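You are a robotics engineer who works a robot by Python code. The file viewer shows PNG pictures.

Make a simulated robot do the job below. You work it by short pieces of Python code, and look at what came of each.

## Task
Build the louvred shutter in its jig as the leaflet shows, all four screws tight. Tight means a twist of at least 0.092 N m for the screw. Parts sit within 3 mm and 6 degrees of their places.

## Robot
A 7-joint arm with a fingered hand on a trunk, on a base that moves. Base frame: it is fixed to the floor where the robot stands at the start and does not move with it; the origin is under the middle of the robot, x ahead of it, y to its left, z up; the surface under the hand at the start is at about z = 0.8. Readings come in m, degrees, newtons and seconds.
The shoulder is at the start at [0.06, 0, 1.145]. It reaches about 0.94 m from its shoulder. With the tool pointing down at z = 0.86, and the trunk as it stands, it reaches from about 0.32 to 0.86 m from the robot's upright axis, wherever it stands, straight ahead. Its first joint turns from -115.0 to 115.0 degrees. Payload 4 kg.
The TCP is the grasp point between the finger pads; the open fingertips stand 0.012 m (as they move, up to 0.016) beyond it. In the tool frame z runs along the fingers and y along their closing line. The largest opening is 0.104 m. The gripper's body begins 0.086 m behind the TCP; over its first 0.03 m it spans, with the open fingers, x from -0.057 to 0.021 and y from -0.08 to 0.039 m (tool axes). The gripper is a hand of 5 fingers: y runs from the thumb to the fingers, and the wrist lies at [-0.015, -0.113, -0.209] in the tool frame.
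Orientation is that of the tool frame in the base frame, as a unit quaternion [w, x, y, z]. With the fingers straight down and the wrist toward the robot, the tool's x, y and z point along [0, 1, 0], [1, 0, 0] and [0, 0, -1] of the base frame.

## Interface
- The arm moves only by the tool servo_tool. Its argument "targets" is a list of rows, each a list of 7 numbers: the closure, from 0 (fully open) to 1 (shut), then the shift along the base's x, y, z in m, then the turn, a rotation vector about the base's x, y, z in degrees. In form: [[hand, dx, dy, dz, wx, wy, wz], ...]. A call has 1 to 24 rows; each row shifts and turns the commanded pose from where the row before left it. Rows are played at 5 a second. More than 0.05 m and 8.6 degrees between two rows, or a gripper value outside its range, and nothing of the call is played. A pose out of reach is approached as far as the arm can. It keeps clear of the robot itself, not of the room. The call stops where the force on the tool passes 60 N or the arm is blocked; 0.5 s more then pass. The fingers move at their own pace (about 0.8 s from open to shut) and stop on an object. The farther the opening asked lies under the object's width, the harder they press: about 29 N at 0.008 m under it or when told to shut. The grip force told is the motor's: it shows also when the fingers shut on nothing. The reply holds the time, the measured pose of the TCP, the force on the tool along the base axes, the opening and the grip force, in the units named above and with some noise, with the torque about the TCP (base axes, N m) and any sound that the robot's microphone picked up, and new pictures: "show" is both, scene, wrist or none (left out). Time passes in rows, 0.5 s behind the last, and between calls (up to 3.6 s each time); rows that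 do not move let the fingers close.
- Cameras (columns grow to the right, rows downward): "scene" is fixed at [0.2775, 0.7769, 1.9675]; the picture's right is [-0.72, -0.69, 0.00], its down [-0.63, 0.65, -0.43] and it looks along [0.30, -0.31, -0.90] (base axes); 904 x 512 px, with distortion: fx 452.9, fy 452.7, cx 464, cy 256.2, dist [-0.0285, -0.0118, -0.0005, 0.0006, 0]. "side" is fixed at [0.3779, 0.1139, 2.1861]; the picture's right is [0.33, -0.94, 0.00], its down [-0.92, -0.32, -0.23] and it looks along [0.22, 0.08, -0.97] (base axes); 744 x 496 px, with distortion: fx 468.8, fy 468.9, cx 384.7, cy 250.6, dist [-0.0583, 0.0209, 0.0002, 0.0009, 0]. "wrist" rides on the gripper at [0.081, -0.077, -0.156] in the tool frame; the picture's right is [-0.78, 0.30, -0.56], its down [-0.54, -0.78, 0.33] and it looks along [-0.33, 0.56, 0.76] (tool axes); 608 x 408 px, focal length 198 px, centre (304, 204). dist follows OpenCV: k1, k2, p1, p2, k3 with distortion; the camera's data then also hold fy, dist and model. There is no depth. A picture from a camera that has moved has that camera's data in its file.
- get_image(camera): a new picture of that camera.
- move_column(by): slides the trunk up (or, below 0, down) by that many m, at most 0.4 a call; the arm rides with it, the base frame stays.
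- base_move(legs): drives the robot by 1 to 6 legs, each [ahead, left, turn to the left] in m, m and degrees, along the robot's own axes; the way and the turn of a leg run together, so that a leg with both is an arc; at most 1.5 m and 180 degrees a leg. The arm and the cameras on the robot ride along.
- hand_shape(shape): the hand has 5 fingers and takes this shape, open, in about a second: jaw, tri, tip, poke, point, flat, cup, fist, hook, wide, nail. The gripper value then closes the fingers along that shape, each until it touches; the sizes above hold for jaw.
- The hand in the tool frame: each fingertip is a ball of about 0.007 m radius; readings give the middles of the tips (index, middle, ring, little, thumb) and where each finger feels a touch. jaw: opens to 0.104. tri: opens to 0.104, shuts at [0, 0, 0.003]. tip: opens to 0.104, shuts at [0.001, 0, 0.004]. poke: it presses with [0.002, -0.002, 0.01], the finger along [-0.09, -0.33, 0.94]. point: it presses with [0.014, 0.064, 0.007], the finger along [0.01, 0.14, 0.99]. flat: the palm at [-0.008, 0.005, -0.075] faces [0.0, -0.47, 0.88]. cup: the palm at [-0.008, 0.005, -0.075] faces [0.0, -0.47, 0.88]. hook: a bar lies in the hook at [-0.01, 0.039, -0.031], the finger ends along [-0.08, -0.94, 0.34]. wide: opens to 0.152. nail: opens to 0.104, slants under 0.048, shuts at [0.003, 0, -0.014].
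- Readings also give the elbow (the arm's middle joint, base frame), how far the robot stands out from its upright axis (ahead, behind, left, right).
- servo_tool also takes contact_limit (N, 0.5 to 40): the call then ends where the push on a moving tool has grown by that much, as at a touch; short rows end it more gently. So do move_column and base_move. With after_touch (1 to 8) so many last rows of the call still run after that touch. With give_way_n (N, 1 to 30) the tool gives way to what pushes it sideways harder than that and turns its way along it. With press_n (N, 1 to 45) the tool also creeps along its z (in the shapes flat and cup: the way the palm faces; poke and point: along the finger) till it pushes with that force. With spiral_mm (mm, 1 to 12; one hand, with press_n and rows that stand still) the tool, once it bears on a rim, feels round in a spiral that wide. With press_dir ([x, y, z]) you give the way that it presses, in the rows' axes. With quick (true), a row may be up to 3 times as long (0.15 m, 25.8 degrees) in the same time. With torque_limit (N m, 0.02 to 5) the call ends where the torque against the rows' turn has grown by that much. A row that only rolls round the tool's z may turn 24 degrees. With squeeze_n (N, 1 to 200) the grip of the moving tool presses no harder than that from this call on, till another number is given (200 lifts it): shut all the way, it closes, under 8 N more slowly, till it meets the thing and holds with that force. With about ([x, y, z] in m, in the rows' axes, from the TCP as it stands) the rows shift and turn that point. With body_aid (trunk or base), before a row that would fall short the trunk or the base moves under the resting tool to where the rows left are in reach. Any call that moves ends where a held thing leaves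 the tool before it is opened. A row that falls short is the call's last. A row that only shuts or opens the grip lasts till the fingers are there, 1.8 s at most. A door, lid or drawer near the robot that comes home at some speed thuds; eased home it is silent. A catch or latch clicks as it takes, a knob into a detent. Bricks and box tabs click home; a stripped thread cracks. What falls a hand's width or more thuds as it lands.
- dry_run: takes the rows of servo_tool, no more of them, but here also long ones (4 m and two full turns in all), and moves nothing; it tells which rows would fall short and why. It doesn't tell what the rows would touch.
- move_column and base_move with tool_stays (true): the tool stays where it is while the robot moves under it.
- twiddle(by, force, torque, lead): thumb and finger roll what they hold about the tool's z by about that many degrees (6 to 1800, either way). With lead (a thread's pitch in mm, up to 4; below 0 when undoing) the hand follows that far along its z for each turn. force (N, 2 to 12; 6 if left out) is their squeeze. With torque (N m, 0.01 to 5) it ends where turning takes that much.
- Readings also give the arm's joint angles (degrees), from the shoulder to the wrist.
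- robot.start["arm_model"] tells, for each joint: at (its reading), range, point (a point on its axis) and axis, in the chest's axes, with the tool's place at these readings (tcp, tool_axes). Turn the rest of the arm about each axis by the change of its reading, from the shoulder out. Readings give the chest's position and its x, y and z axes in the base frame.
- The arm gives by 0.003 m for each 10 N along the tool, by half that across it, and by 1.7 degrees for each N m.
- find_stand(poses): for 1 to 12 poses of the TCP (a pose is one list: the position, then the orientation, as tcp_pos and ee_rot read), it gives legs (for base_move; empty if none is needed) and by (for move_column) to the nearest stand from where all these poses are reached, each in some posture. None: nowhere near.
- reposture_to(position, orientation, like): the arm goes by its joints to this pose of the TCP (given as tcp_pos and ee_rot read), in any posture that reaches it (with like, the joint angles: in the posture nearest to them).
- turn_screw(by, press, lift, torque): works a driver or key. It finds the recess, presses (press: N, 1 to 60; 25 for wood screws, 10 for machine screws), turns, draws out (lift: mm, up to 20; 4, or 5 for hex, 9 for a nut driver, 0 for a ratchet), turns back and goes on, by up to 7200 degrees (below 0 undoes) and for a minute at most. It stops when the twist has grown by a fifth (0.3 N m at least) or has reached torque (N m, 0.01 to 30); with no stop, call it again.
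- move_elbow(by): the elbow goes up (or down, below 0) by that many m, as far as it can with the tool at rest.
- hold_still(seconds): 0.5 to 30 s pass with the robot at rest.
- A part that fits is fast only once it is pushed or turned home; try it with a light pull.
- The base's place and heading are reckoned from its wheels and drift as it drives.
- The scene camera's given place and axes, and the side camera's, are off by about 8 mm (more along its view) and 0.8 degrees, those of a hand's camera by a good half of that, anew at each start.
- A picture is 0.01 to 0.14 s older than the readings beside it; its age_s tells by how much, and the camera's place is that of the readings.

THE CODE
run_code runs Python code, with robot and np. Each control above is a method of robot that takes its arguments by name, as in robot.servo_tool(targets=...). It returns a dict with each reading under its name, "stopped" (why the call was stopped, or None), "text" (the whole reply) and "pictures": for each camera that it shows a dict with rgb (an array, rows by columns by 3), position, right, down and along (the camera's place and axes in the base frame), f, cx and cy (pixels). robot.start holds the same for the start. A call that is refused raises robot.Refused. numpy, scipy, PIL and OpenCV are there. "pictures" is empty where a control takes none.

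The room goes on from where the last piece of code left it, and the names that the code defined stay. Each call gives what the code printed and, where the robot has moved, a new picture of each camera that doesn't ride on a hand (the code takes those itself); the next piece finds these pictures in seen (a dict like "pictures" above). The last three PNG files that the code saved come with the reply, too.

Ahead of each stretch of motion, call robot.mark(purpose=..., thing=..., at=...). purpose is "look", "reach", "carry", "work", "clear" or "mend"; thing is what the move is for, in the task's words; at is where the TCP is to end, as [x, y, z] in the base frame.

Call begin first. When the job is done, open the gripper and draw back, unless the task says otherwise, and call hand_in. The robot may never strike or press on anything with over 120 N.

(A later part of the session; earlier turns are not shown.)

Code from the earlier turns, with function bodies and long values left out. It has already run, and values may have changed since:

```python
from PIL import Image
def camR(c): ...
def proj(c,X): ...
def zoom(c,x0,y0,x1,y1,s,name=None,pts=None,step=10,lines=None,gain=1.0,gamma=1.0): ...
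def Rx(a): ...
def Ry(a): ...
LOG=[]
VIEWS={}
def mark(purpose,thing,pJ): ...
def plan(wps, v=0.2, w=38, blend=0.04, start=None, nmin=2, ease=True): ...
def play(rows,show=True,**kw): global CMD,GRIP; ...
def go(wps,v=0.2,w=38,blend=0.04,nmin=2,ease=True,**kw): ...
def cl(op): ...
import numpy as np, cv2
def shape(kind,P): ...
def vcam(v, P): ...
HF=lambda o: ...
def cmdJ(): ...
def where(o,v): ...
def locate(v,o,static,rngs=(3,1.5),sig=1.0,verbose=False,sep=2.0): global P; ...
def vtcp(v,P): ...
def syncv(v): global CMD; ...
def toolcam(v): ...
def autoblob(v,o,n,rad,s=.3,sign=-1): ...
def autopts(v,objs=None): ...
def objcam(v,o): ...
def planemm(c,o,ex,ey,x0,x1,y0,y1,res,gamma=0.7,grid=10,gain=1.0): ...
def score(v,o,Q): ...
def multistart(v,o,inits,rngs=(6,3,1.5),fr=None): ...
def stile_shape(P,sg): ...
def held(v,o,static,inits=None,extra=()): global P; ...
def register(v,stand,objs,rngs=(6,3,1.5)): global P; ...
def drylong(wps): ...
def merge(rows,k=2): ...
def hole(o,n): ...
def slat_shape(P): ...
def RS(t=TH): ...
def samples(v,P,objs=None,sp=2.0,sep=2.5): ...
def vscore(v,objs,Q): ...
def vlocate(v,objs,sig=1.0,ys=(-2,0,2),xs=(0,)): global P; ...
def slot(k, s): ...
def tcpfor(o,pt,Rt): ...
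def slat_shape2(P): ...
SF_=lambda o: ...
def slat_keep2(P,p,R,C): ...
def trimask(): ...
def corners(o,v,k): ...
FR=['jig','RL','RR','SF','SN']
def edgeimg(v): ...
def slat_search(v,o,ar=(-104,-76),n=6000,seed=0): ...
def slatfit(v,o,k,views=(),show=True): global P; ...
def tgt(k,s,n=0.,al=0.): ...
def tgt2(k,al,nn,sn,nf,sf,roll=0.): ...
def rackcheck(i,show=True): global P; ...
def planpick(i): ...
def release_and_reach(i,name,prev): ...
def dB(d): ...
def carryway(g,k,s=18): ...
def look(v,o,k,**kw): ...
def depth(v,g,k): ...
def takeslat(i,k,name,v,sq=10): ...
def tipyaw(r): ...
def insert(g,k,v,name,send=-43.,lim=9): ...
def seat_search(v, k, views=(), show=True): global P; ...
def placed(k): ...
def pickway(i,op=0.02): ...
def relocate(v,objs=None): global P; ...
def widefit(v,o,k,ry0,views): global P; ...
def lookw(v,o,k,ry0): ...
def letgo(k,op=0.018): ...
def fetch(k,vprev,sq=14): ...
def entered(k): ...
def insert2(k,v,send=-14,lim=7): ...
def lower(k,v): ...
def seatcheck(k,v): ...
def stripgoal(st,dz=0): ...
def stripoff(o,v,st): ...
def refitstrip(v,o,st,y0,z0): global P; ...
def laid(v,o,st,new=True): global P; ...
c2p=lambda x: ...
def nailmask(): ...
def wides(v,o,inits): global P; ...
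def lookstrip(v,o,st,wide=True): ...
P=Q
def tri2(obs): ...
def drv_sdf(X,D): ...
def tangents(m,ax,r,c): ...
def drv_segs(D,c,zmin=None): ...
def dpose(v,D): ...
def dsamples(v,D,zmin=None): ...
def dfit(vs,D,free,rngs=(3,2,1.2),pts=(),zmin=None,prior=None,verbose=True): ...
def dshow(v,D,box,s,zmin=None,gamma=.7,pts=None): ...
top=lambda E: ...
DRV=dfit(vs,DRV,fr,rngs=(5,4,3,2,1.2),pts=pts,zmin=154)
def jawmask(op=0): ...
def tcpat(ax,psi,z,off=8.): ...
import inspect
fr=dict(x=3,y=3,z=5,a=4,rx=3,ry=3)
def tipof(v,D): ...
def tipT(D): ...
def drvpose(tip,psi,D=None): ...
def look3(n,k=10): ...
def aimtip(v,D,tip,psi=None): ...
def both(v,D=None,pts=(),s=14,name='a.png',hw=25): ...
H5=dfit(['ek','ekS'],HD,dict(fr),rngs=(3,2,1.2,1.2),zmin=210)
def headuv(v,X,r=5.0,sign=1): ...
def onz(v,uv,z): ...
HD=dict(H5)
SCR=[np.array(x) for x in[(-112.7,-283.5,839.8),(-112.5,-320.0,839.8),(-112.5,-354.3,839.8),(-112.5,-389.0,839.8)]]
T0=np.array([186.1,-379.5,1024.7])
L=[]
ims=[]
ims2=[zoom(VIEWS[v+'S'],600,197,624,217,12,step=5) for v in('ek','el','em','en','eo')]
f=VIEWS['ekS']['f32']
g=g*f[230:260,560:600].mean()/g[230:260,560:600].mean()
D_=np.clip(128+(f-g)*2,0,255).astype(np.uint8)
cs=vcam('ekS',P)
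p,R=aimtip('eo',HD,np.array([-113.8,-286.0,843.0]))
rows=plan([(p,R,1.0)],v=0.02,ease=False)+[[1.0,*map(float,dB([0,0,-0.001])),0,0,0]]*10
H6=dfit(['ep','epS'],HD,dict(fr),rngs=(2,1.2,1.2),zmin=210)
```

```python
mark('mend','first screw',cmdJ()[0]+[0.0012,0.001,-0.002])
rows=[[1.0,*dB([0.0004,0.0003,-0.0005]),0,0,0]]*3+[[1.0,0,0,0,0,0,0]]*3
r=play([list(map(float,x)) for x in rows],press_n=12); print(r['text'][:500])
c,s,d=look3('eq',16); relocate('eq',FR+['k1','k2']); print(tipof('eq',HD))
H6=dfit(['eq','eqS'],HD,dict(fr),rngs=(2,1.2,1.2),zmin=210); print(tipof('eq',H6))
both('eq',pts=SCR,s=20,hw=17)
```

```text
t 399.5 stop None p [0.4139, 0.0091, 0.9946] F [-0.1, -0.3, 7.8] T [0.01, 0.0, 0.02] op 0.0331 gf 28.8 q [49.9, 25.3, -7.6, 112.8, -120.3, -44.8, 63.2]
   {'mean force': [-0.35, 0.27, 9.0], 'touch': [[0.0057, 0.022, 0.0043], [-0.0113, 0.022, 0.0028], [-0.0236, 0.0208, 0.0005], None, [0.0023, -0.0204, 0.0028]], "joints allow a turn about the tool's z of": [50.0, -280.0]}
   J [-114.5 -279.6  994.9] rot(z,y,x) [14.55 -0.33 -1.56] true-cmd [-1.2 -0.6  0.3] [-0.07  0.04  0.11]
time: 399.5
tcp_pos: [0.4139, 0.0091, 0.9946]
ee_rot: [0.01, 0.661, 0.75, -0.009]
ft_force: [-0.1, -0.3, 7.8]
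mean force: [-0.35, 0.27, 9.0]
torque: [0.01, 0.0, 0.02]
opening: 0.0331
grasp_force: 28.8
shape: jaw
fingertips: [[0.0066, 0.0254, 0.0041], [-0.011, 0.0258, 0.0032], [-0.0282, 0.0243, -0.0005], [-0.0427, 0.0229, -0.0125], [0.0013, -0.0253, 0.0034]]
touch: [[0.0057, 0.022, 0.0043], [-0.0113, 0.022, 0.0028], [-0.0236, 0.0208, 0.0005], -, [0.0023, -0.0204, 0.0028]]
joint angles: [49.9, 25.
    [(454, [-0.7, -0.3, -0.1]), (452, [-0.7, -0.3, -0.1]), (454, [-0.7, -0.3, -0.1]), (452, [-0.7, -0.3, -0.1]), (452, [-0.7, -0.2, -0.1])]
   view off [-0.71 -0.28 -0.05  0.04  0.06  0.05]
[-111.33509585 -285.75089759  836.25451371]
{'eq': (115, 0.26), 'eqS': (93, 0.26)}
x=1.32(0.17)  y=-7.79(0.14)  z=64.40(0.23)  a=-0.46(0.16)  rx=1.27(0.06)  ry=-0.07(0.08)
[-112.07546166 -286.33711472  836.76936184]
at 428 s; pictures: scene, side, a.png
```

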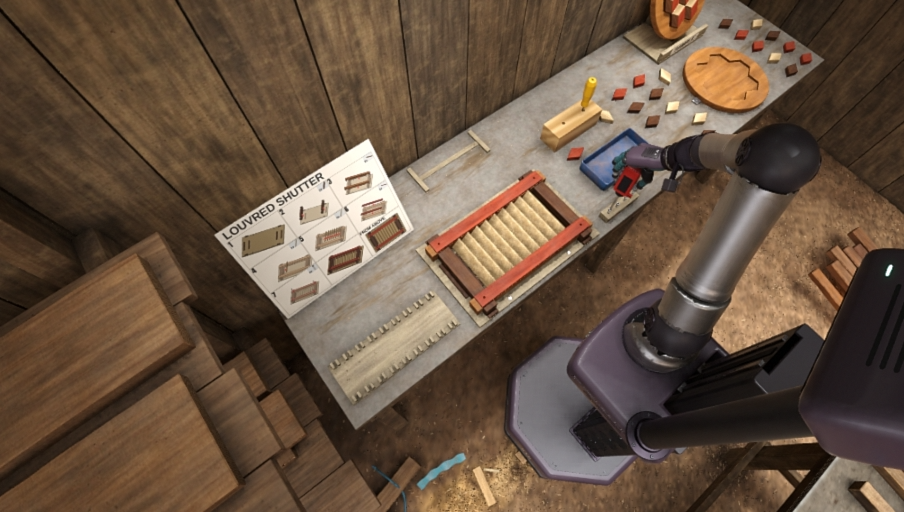

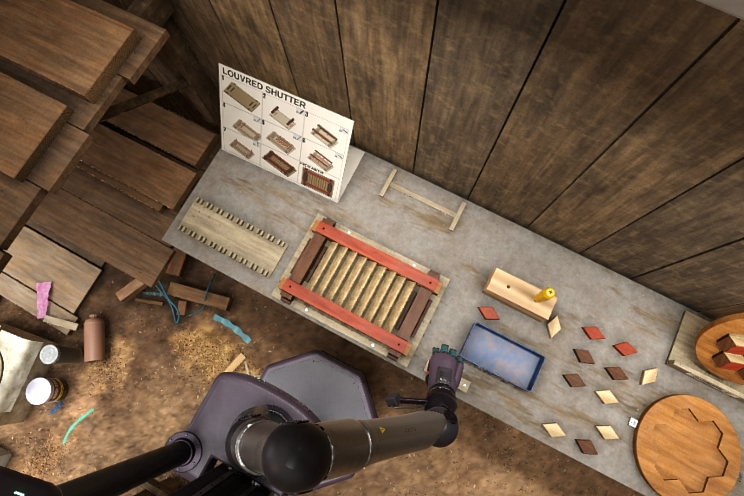

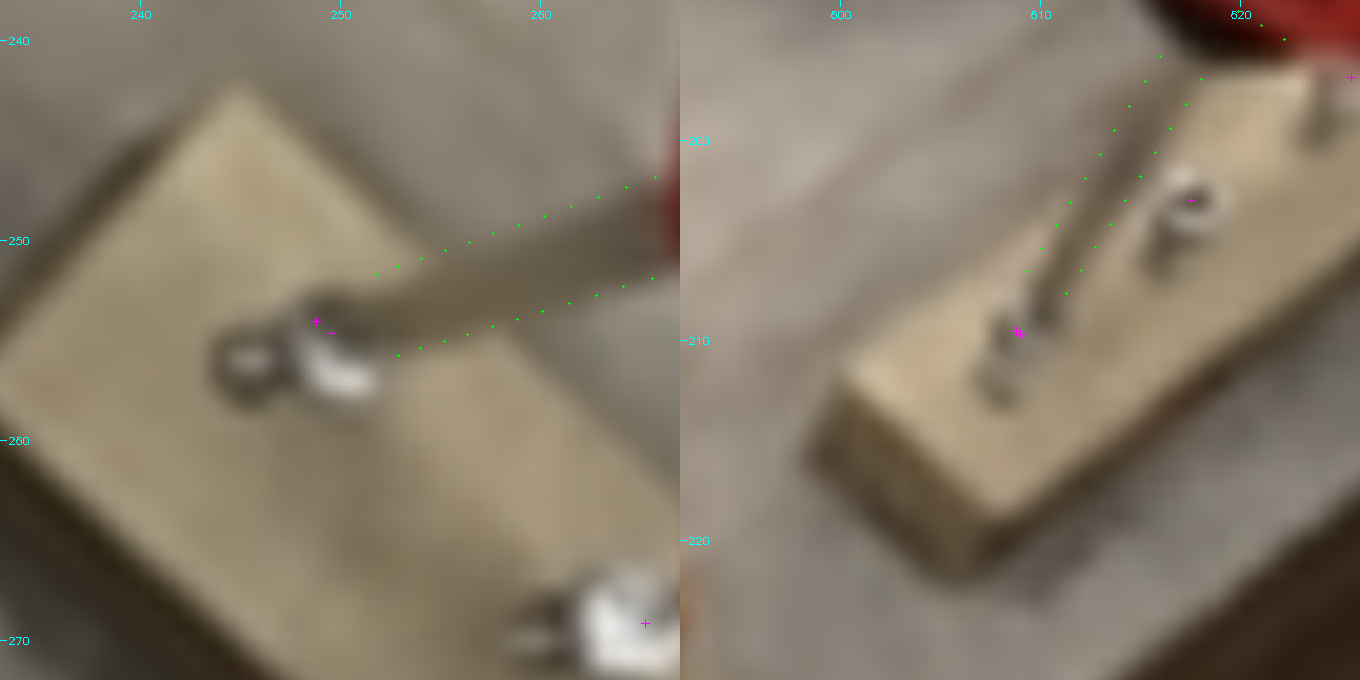

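```python
mark('mend','first screw',cmdJ()[0]+[0,0.001,0.014])
rows=[[1.0,*dB([0,0.0003,0.002]),0,0,0],[1.0,*dB([0,0.0003,0.002]),0,0,0],[1.0,*dB([0,0.0002,0.001]),0,0,0],[1.0,*dB([0,0.0,0.002]),0,0,0],[1.0,*dB([0,0,0.003]),0,0,0],[1.0,*dB([0,0,0.003]),0,0,0]]
r=play([list(map(float,x)) for x in rows]); print(r['text'][:200],r['text'][-200:])
c,s,d=look3('er',12); relocate('er',FR+['k1','k2']); print(tipof('er',HD))
H6=dfit(['er','erS'],HD,dict(fr),rngs=(2,1.2,1.2),zmin=210); print(tipof('er',H6))
both('er',H6,pts=SCR,s=20,hw=17)
```

```text
t 430.8 stop None p [0.4133, 0.0099, 1.0025] F [0.9, 0.7, -3.4] T [0.03, -0.03, 0.0] op 0.0331 gf 28.8 q [49.5, 24.0, -8.3, 112.8, -121.5, -45.6, 64.8]
   {'touch': [[0.0052, 0.022, 0.0041], [-0.0104, 0.0218, 0.0039], [-0.0243, 0.0205, -0.0002], None, [0.0023, -0.0198, 0.0032]], "joints allow a turn about the tool's z of": [270.0, -280.0]}
   J [-115.3 -279.1 1004. ] rot(z,y,x) [14.46 -0.29 -1.47] true-cmd [-2.  -0.9 -3.6] [0.03 0.08 0.01]
time: 430.8
tcp_pos: [0.4133, 0.0099, 1.0025]
ee_rot: [0.008, 0.662, 0.749, -0.009]
ft_force: [0.9, 0.7, -3.4]
torque: [0.03, -0.03, 0.0]
opening: 0.0331
grasp_force: 28.8
shape: jaw
fingertips: [[0.0 ding: [0.0746, 0.3339, -7.2]
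stands out: [0.444, 0.276, 0.276, 0.372]
chest position: [0.0734, 0.3359, 1.1476]
chest axes: [[0.9919, -0.1268, -0.001], [0.1268, 0.9919, 0.0004], [0.0009, -0.0006, 1.0]]
    [(476, [-1.4, -0.2, -0.9]), (469, [-1.3, -0.1, -1.1]), (470, [-1.2, -0.1, -1.1]), (469, [-1.3, -0.1, -1.1]), (470, [-1.1, 0.0, -1.4])]
   view off [-1.36 -0.16 -0.93  0.03  0.13  0.06]
[-113.44071153 -284.74413815  844.71992037]
{'er': (118, 0.29), 'erS': (95, 0.21)}
x=1.94(0.16)  y=-7.99(0.14)  z=63.80(0.22)  a=-0.83(0.15)  rx=1.51(0.06)  ry=0.12(0.07)
[-114.44943684 -284.63353456  844.63893066]
at 431 s; pictures: scene, side, a.png
```

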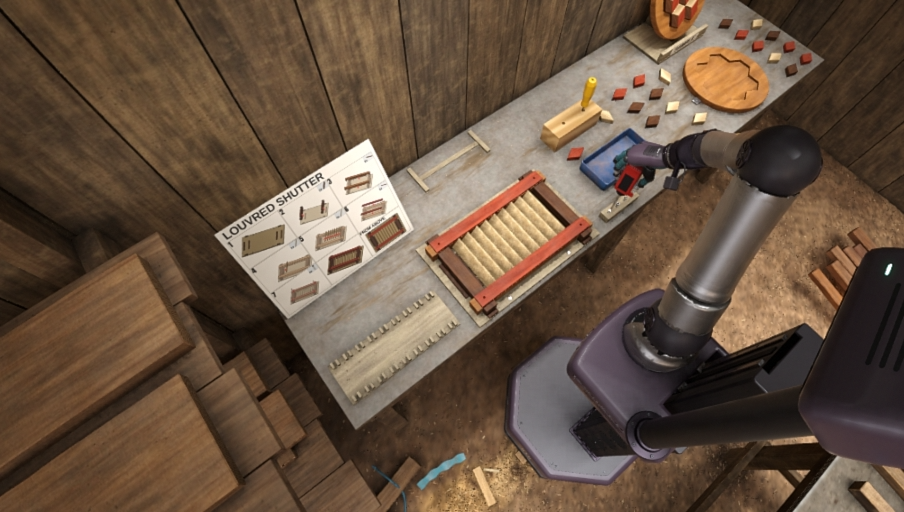

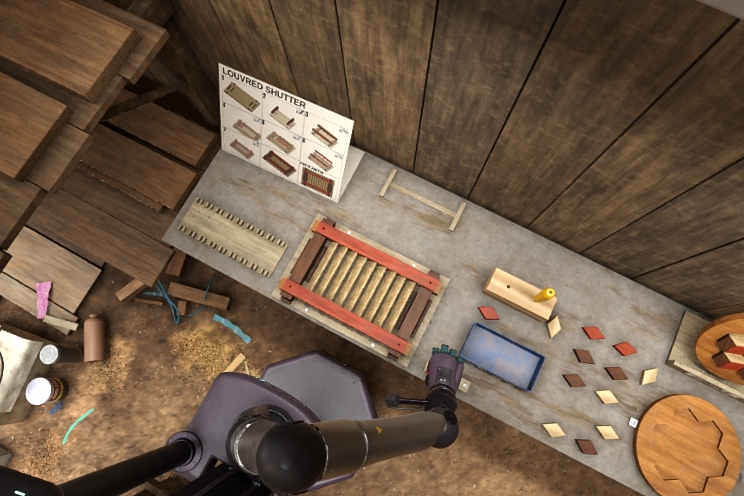

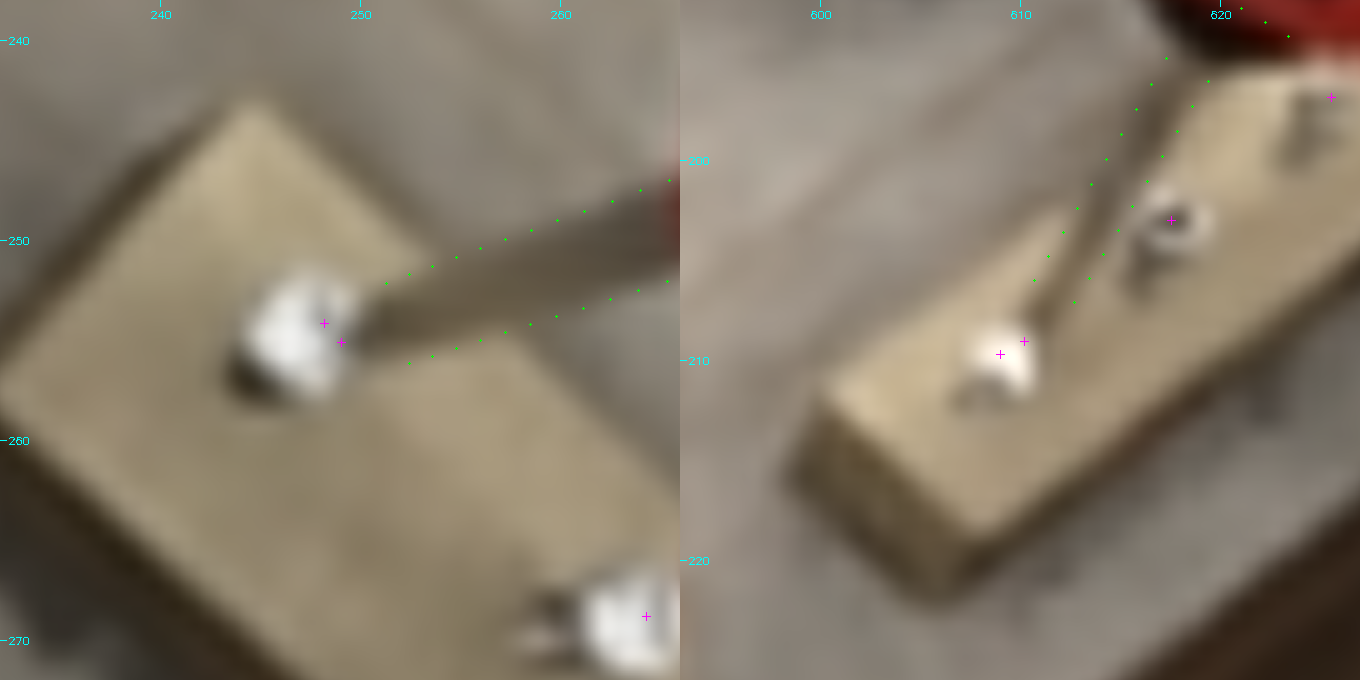

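```python
HD=dict(H6)
uv,dm=headuv('er',np.array([-114,-283,839.]),4.2); hc=onz('er',uv,838.5); print(uv,dm,hc)
dv=(hc[:2]-[-112.4,-284.7]); dv/=np.linalg.norm(dv); tg=np.r_[hc[:2]+3.0*dv,844.]; print(tg)
syncv('er')
pc,Rc=cmdJ(); p=pc+(tg-tipof('er',HD))/1000
mark('mend','first screw',p-[0,0,0.006])
rows=plan([(p,Rc,1.0)],v=0.02,ease=False)+[[1.0,0,0,0,0,0,0]]+[[1.0,*map(float,dB([0,0,-0.001])),0,0,0]]*10
r=play(rows,contact_limit=2)
c,s,d=look3('es',12); relocate('es',FR+['k1','k2']); print(tipof('es',HD))
H6=dfit(['es','esS'],HD,dict(fr),rngs=(2,1.2,1.2),zmin=210); print(tipof('es',H6))
both('es',H6,pts=[hc],s=20,hw=17)
```

```text
[247.23796898 254.19234635] 5.739779892994359 [-113.35812323 -282.6389655   838.5       ]
[-114.62277562 -279.91855113  844.        ]
   seen-cmd [-3.62 -0.87 -4.75] [0.06 0.22 0.08]
t 433.5 stop stopped in row 11: the force on the tool changed by as much as was asked; the commanded pose now lies on the row's line, as far along as the tool got p [0.415, 0.0143, 0.9968] F [-0.8, 0.7, -3.9] T [0.0, 0.0, 0.0] op 0.0331 gf 29.0 q [49.2, 24.3, -8.0, 113.6, -120.4, -44.7, 63.8]
   {'touch': [[0.0063, 0.0221, 0.0042], [-0.0109, 0.0218, 0.0025], [-0.0239, 0.0205, 0.0], None, [0.0028, -0.0196, 0.003]], "joints allow a turn about the tool's z of": [270.0, -280.0], 'stopped in row 11': "the force on the tool changed by as much as was asked; the commanded pose now lies on the row's line, as far along as the tool got"}
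   J [-114.  -273.7  997.7] rot(z,y,x) [14.51 -0.17 -1.27] true-cmd [-1.1 -0.1  0.9] [0.1  0.01 0.07]
    [(486, [-1.2, -0.5, -0.9]), (486, [-1.2, -0.5, -0.9]), (486, [-1.2, -0.5, -0.9]), (486, [-1.2, -0.5, -0.9]), (483, [-1.2, -0.5, -1.1])]
   view off [-1.21 -0.54 -0.93 -0.05  0.09  0.06]
[-113.12028826 -279.58320804  838.48135466]
{'es': (119, 0.25), 'esS': (91, 0.22)}
x=1.43(0.17)  y=-7.51(0.14)  z=64.62(0.23)  a=-1.02(0.15)  rx=1.38(0.06)  ry=0.09(0.07)
[-113.48824323 -279.68609237  839.29326493]
at 434 s; pictures: scene, side, a.png
```

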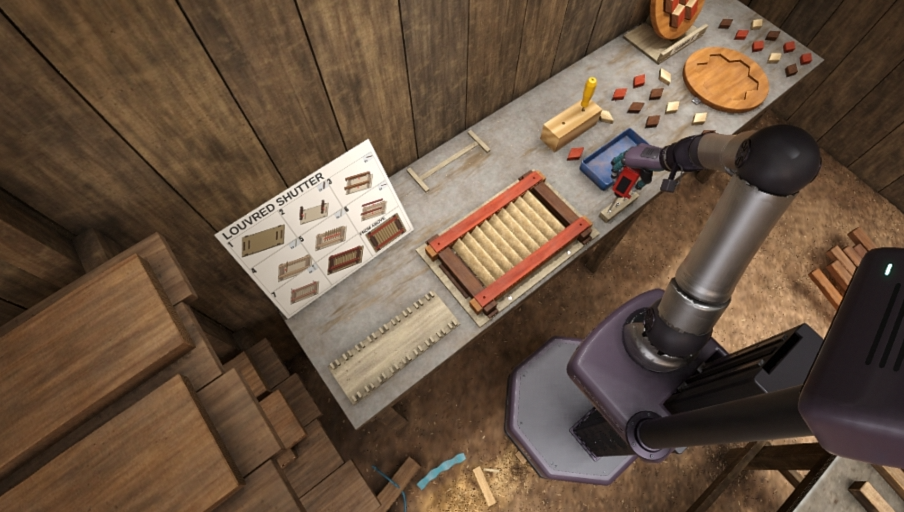

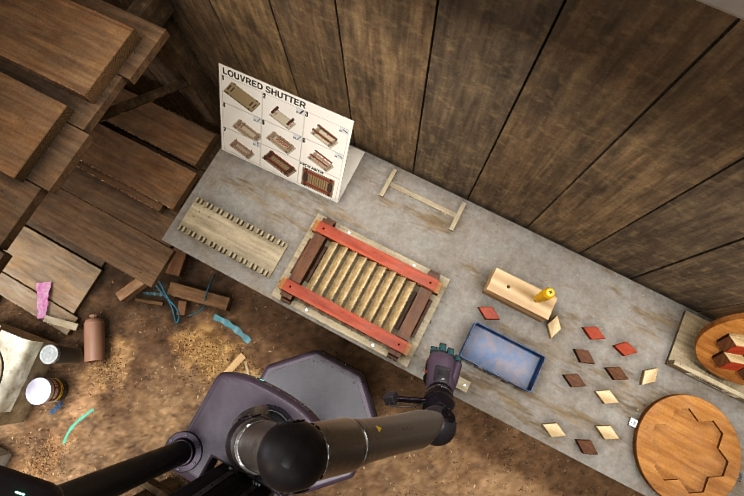

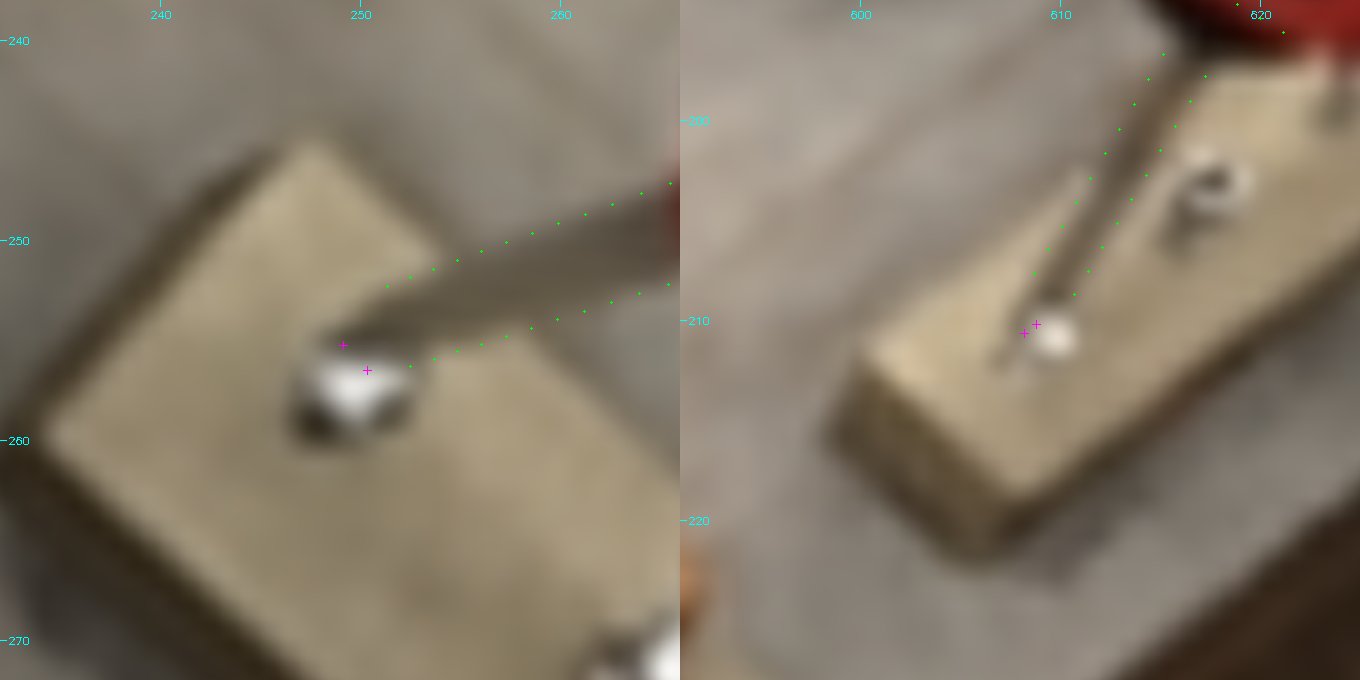

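```python
HD=dfit(['er','erS','es','esS'],HD,dict(fr),rngs=(1.5,1.2),zmin=210)
syncv('es')
STH=np.array([187.3,-378.0,868.8]); t0=tipof('es',HD)
w=[(*drvpose(t0+[0,0,40],14),1.0),(*drvpose((60,-340,905),8),1.0),(*drvpose(STH+[0,0,30],1),1.0),(*drvpose(STH+[0,0,10],1),1.0)]
print(drylong([x[:2] for x in w]+[drvpose(STH+[0,0,-68],1)])['text'][:300])
mark('mend','electric driver',w[-1][0])
r=go(w,v=0.18,blend=0.03)
c,s,d=look3('et',12); relocate('et',FR+['k1','k2']); print(tipof('et',HD))
H6=dfit(['et','etS'],HD,dict(fr),rngs=(2,1.2,1.2),zmin=210); print(tipof('et',H6))
both('et',H6,pts=[STH],s=20,hw=17)
```

```text
{'er': (118, 0.28), 'erS': (94, 0.23), 'es': (119, 0.25), 'esS': (92, 0.22)}
x=1.72(0.12)  y=-7.77(0.10)  z=64.17(0.16)  a=-0.91(0.11)  rx=1.46(0.04)  ry=0.12(0.05)
   seen-cmd [-2.53 -0.63 -0.09] [0.05 0.1  0.13]
every row is in reach
fingertips at the last pose, as now bent (base frame): [[0.726, -0.117, 0.955], [0.725, -0.134, 0.956], [0.721, -0.151, 0.959], [0.719, -0.165, 0.972], [0.675, -0.116, 0.955]]
t 437.2 stop None p [0.7008, -0.1205, 1.0365] F [0.4, -0.1, -3.2] T [-0.01, 0.0, 0.04] op 0.0331 gf 29.1 q [30.5, 58.7, -17.3, 46.4, -133.3, -52.0, 119.9]
   {'touch': [[0.0053, 0.0224, 0.0035], [-0.0107, 0.0215, 0.0039], [-0.024, 0.0205, -0.0002], None, [0.0019, -0.02, 0.0026]], "joints allow a turn about the tool's z of": [40.0, -30.0]}
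   J [ 186.5 -372.2 1036.9] rot(z,y,x) [ 1.81 -0.14 -1.74] true-cmd [ 1.1 -0.3  0.3] [-0.28  0.   -0.1 ]
    [(225, [-0.0, 0.4, -1.3]), (225, [-0.0, 0.4, -1.3]), (225, [-0.0, 0.4, -1.3]), (225, [-0.0, 0.4, -1.3]), (225, [-0.0, 0.4, -1.3])]
   view off [-0.03  0.41 -1.32 -0.02  0.02  0.06]
[ 188.31365564 -378.67134677  877.83107296]
{'et': (115, 0.33), 'etS': (84, 0.37)}
x=0.69(0.30)  y=-7.42(0.21)  z=65.16(0.35)  a=-1.79(0.17)  rx=1.45(0.08)  ry=-0.15(0.11)
[ 188.40719995 -378.33482435  878.80271241]
at 437 s; pictures: scene, side, a.png
```

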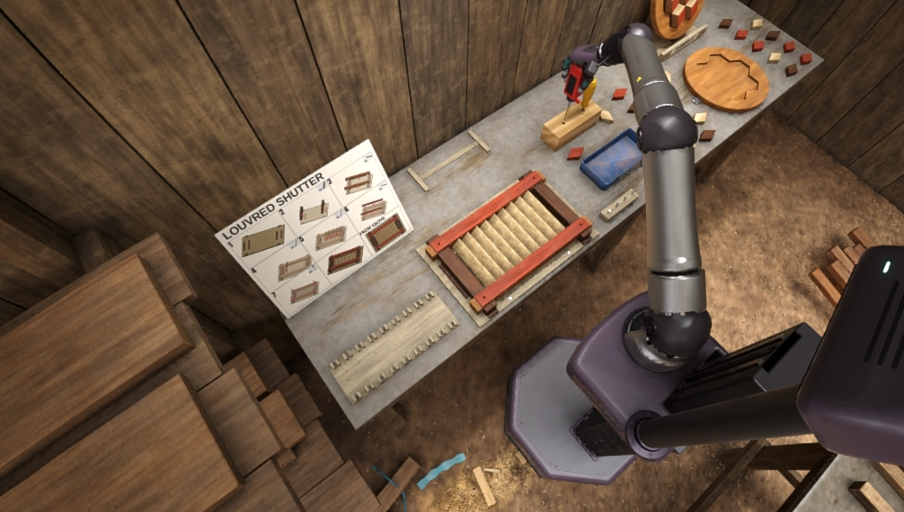

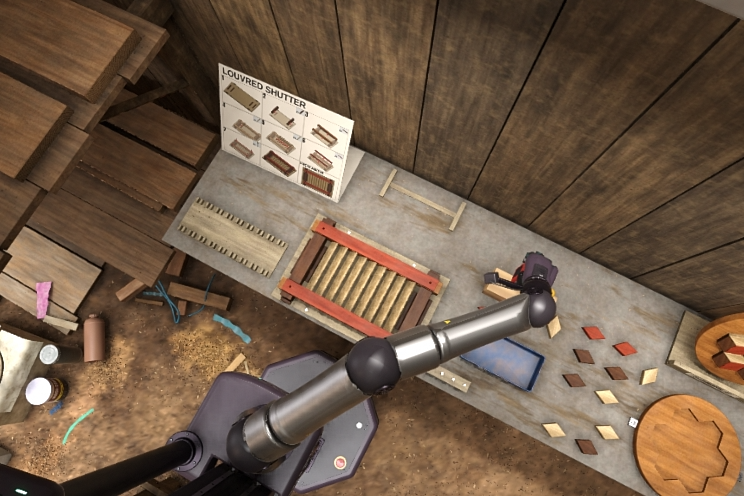

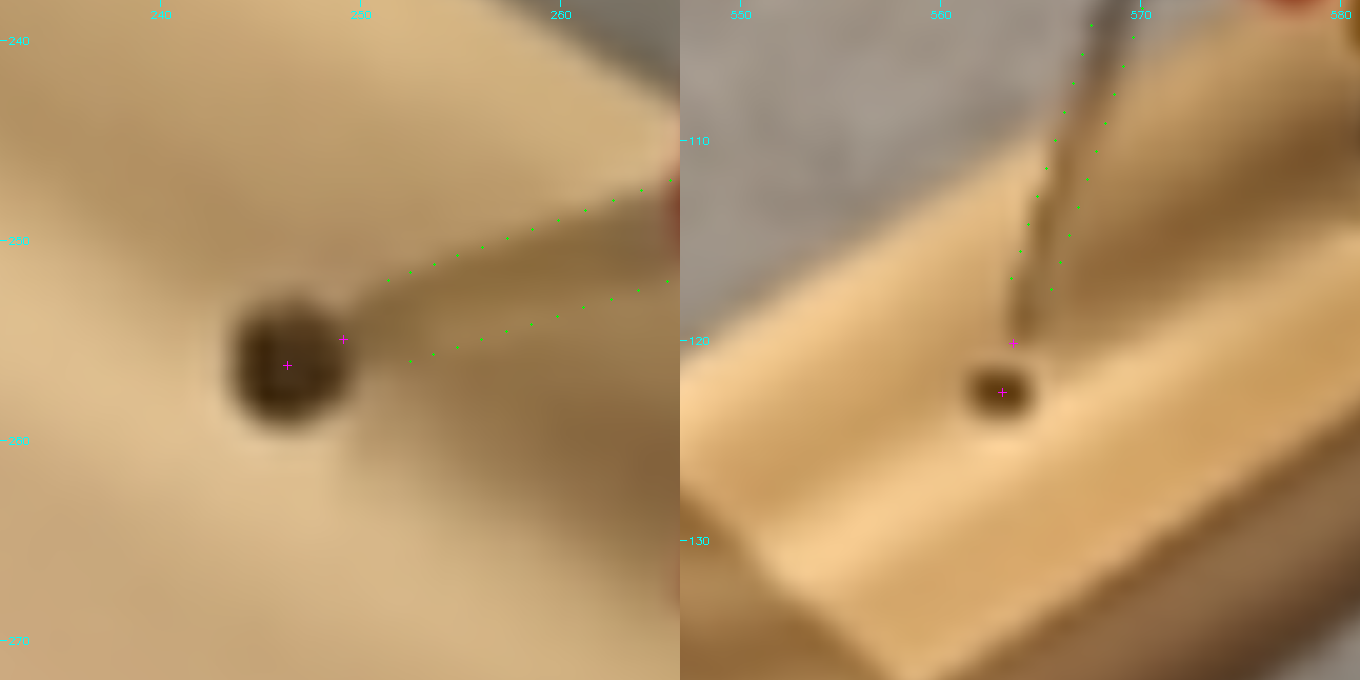

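```python
pc,Rc=cmdJ(); t0=tipof('et',HD); d0=(STH-t0)/1000
w=[(pc+[d0[0],d0[1],-0.005],Rc,1.0),(pc+[d0[0],d0[1],(806-t0[2])/1000],Rc,1.0)]
mark('carry','electric driver',w[-1][0]-[0,0,0.004])
rows=plan(w,v=0.025,ease=False,blend=0.002)+[[1.0,0,0,-0.0012,0,0,0]]*6
print(len(rows))
r=play(rows,contact_limit=3)
c,s,d=look3('eu',8); relocate('eu',FR+['k1','k2']); print(tipof('eu',HD)); print(dpose('eu',HD))
Image.fromarray(zoom(c,150,130,450,350,4,step=50,gamma=.8)).save('a.png')
```

```text
21
t 442.3 stop stopped in row 21: the force on the tool changed by as much as was asked; the commanded pose now lies on the row's line, as far along as the tool got p [0.7001, -0.1193, 0.9609] F [0.9, 0.3, -1.4] T [-0.04, -0.1, -0.01] op 0.033 gf 29.2 q [31.5, 63.3, -13.6, 50.4, -130.9, -44.1, 113.6]
   {'touch': [[0.0061, 0.0217, 0.0037], [-0.0107, 0.0223, 0.0025], [-0.0244, 0.0207, -0.0001], None, [0.0012, -0.0203, 0.0023]], "joints allow a turn about the tool's z of": [50.0, -30.0], 'stopped in row 21': "the force on the tool changed by as much as was asked; the commanded pose now lies on the row's line, as far along as the tool got"}
   J [ 185.9 -370.6  959.8] rot(z,y,x) [ 1.81 -0.16 -1.81] true-cmd [-0.9 -0.3 -1.1] [-0.13  0.05  0.01]
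    [(356, [-0.7, 1.1, -0.9]), (356, [-0.7, 1.1, -0.9]), (233, [-0.7, -1.0, -1.1]), (355, [-0.7, 1.1, -0.9]), (356, [-0.7, 1.1, -0.9])]
   view off [-0.65  1.08 -0.86 -0.03  0.04  0.09]
[ 187.00847217 -376.63602913  801.13641637]
(array([ 187.07084839, -375.11788234, 1023.32025458]), array([[ 0.99985151, -0.01723002,  0.00028073],
       [ 0.0172277 ,  0.99982825,  0.00683268],
       [-0.00039841, -0.00682683,  0.99997662]]))
at 442 s; pictures: scene, side, a.png
```

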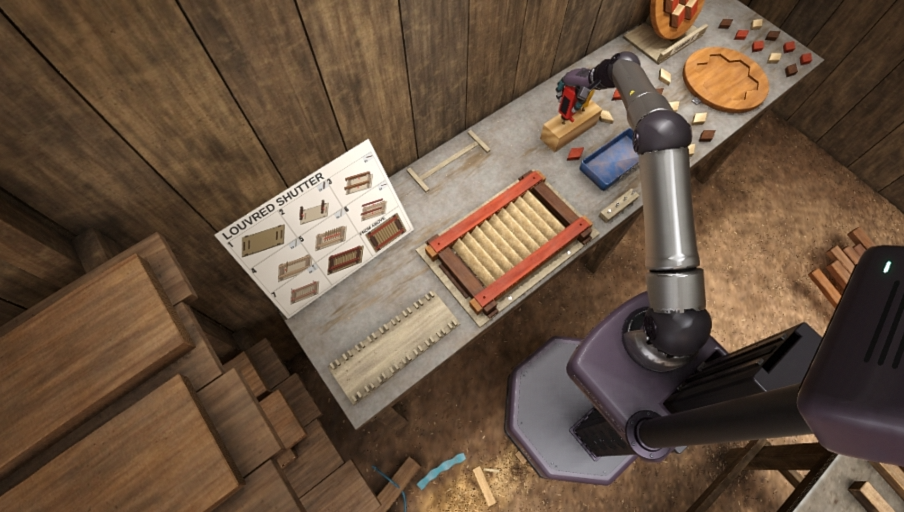

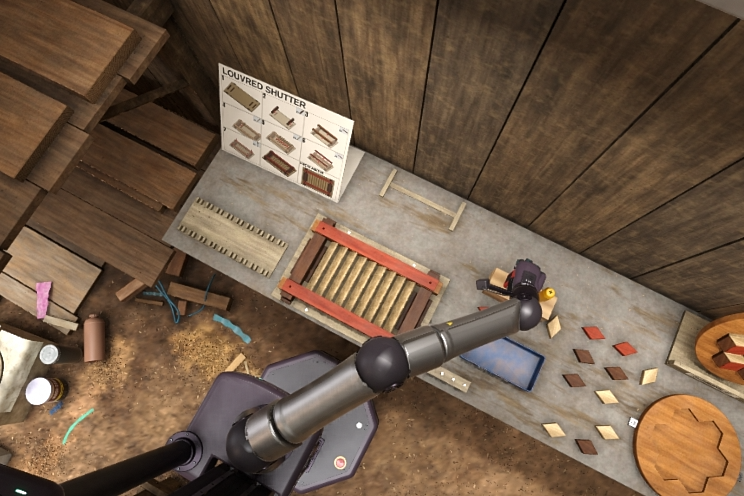

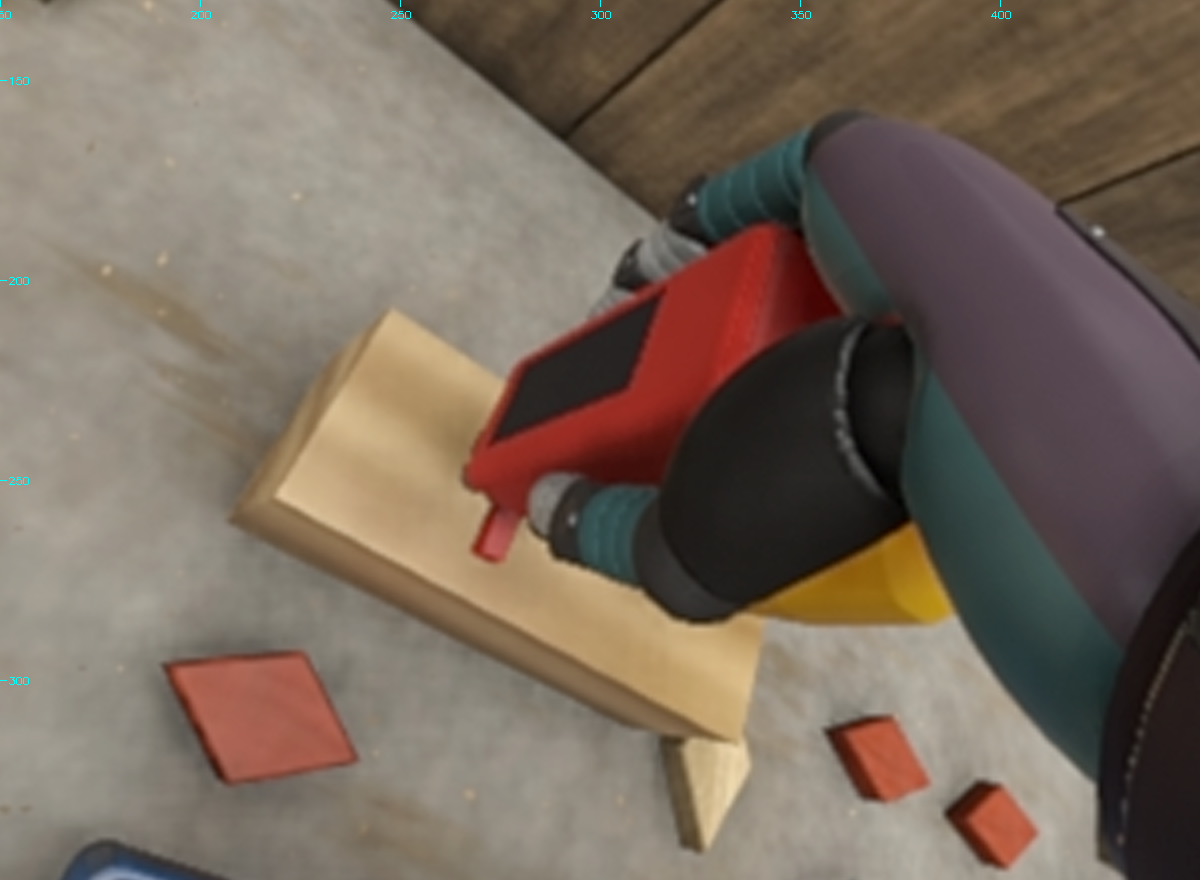

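```python
pc,Rc=cmdJ()
dR=Rx(0.4)@Ry(-0.6)
p1=pc+np.array([-0.0017,-0.0024,0.0]); R1=dR@Rc
mark('clear','electric driver',p1+[0,0,0.09])
g=cl(0.085)
rows=plan([(p1,R1,1.0)],nmin=2,ease=False)+[[0.7,0,0,0,0,0,0],[0.5,0,0,0,0,0,0],[g,0,0,0,0,0,0],[g,0,0,0,0,0,0]]
r=play(rows)
c,s,d=look3('ev',8); relocate('ev',FR+['k1','k2'])
Dn=dfit(['ev','evS'],dict(DRV,Lt=222.,a=1.),dict(x=3,y=3,z=3,a=10,rx=2,ry=2),rngs=(4,3,2,1.2),zmin=150)
Image.fromarray(zoom(c,150,130,450,350,4,step=50,gamma=.8)).save('a.png')
```

```text
t 444.5 stop None p [0.6974, -0.1204, 0.9587] F [0.4, -0.2, -0.7] T [0.0, 0.01, -0.03] op 0.0855 gf 0.1 q [32.3, 63.5, -13.2, 50.2, -130.4, -44.4, 112.9]
   {'mean force': [0.21, -0.05, -0.24], "joints allow a turn about the tool's z of": [50.0, -30.0]}
   J [ 182.9 -373.   959.7] rot(z,y,x) [ 1.8  -0.56 -1.26] true-cmd [-2.2 -0.3 -1.2] [0.03 0.25 0.02]
    [(376, [0.2, 0.4, -1.2]), (376, [0.2, 0.4, -1.3]), (376, [0.1, 0.4, -1.2]), (377, [0.1, 0.4, -1.3]), (376, [0.2, 0.4, -1.3])]
   view off [ 0.15  0.38 -1.27 -0.07  0.02  0.08]
{'ev': (93, 0.23), 'evS': (65, 0.37)}
x=182.87(0.35)  y=-377.73(0.22)  z=1025.14(0.37)  a=1.24(0.17)  rx=-0.23(0.08)  ry=-1.30(0.16)
at 445 s; pictures: scene, side, a.png
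```

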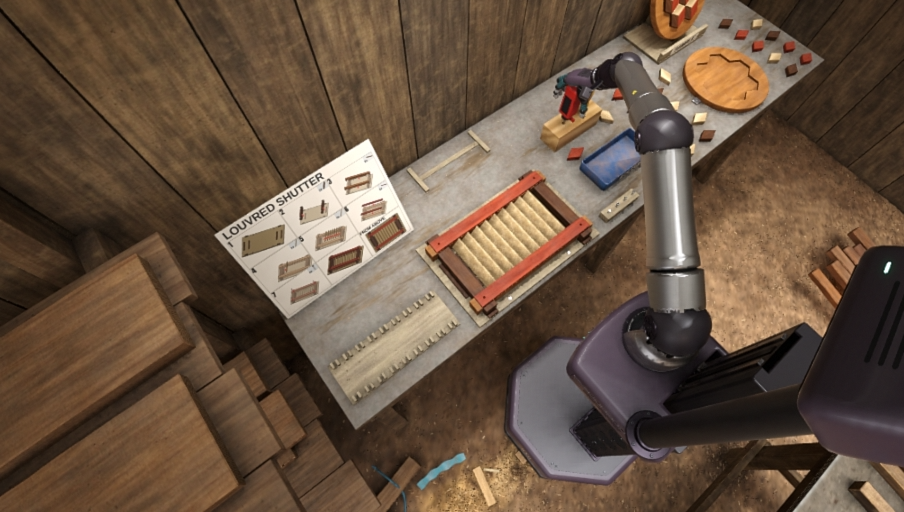

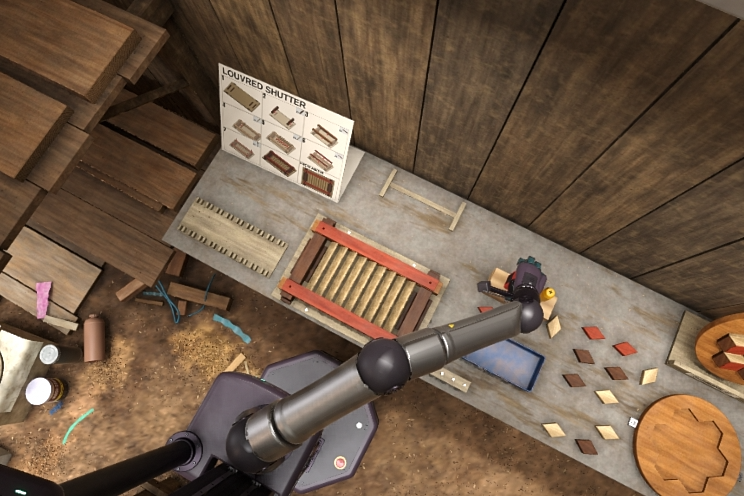

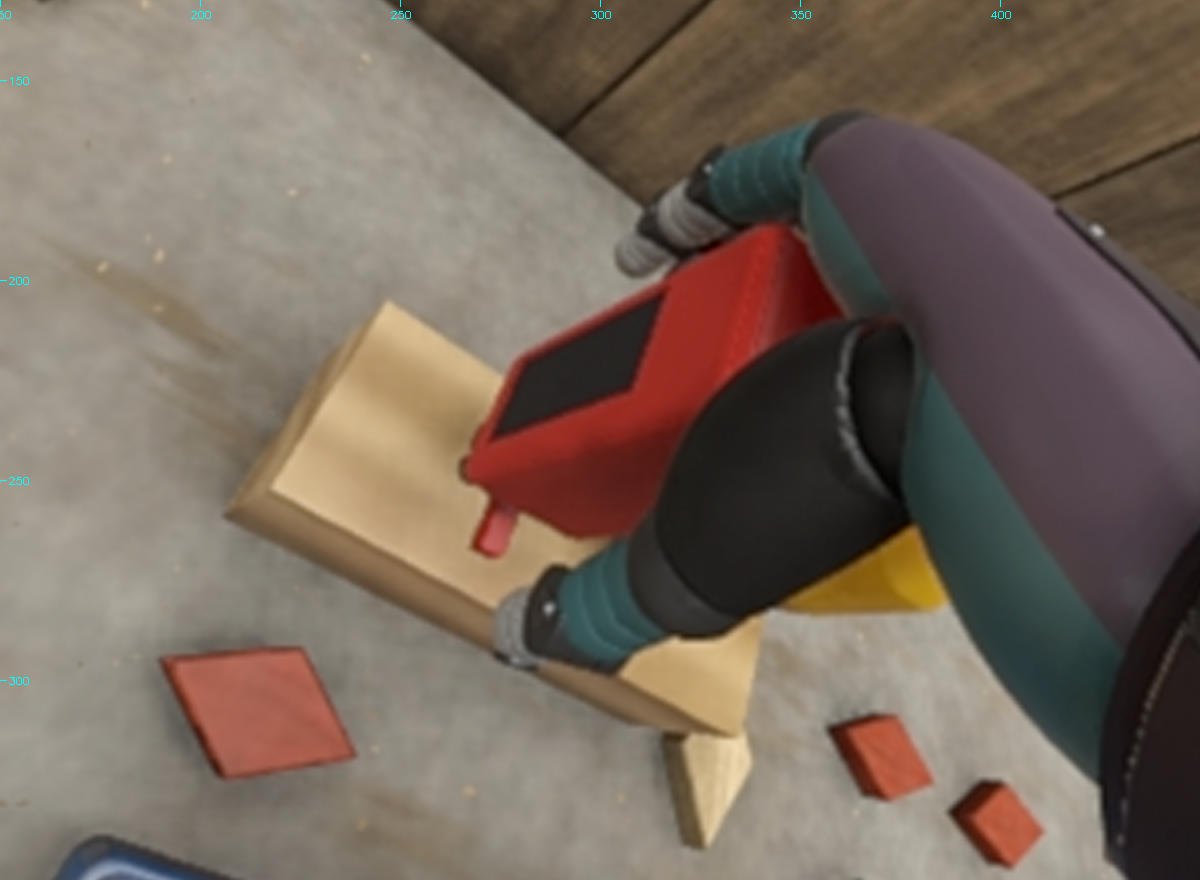

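```python
seen_=set()
for l in LOG:
    k=(l.get('shape'),round(l.get('opening',0),2))
    if l.get('shape')!='jaw' and k not in seen_:
        seen_.add(k); print(l['time'],k,l.get('opening'),l.get('fingertips'),l.get('touch'))
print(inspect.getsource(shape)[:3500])
print({k:round(v,2) for k,v in P.items() if not k.startswith('v') and '.' not in k})
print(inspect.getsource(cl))
```

```text
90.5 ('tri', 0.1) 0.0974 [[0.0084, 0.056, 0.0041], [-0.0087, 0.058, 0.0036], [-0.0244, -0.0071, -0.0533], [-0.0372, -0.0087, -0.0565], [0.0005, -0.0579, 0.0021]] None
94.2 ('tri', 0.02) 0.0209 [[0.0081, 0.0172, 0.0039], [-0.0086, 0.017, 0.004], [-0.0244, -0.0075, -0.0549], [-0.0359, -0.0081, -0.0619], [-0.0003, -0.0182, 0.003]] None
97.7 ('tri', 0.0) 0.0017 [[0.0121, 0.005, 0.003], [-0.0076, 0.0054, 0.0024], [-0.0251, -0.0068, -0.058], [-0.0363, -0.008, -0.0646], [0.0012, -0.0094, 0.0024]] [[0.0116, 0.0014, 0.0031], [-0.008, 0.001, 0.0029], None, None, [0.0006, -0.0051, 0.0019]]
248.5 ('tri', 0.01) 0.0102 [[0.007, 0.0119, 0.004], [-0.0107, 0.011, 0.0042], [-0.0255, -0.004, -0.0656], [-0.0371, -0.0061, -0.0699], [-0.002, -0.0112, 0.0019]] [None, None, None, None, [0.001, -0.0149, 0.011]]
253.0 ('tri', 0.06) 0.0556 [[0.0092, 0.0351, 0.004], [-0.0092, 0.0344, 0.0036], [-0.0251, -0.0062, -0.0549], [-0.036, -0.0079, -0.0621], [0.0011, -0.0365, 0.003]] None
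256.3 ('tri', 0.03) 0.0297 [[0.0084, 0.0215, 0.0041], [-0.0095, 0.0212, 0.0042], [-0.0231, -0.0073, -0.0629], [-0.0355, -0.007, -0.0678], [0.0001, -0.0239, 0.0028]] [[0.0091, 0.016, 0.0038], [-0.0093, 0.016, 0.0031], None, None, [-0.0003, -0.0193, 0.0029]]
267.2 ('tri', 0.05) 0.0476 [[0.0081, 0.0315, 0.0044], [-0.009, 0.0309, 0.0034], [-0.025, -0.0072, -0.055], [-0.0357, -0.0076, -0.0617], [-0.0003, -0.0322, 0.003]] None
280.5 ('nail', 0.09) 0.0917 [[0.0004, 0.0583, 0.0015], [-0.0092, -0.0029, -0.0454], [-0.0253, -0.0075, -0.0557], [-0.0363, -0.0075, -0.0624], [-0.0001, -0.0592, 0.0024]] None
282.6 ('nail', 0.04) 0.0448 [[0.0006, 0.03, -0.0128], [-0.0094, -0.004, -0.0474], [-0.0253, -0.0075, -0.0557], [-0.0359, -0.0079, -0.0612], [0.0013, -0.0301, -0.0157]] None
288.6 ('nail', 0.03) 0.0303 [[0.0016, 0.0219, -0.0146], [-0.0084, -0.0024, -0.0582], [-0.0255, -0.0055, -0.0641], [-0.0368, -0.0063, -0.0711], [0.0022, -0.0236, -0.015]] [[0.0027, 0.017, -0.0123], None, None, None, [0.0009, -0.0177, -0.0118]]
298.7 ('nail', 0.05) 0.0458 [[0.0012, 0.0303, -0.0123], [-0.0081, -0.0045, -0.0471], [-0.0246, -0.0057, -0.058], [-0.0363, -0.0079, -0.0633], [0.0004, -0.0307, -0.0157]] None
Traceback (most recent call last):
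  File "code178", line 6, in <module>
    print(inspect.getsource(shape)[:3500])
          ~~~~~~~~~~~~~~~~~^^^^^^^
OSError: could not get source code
at 445 s; pictures: none, as the robot has not moved
```

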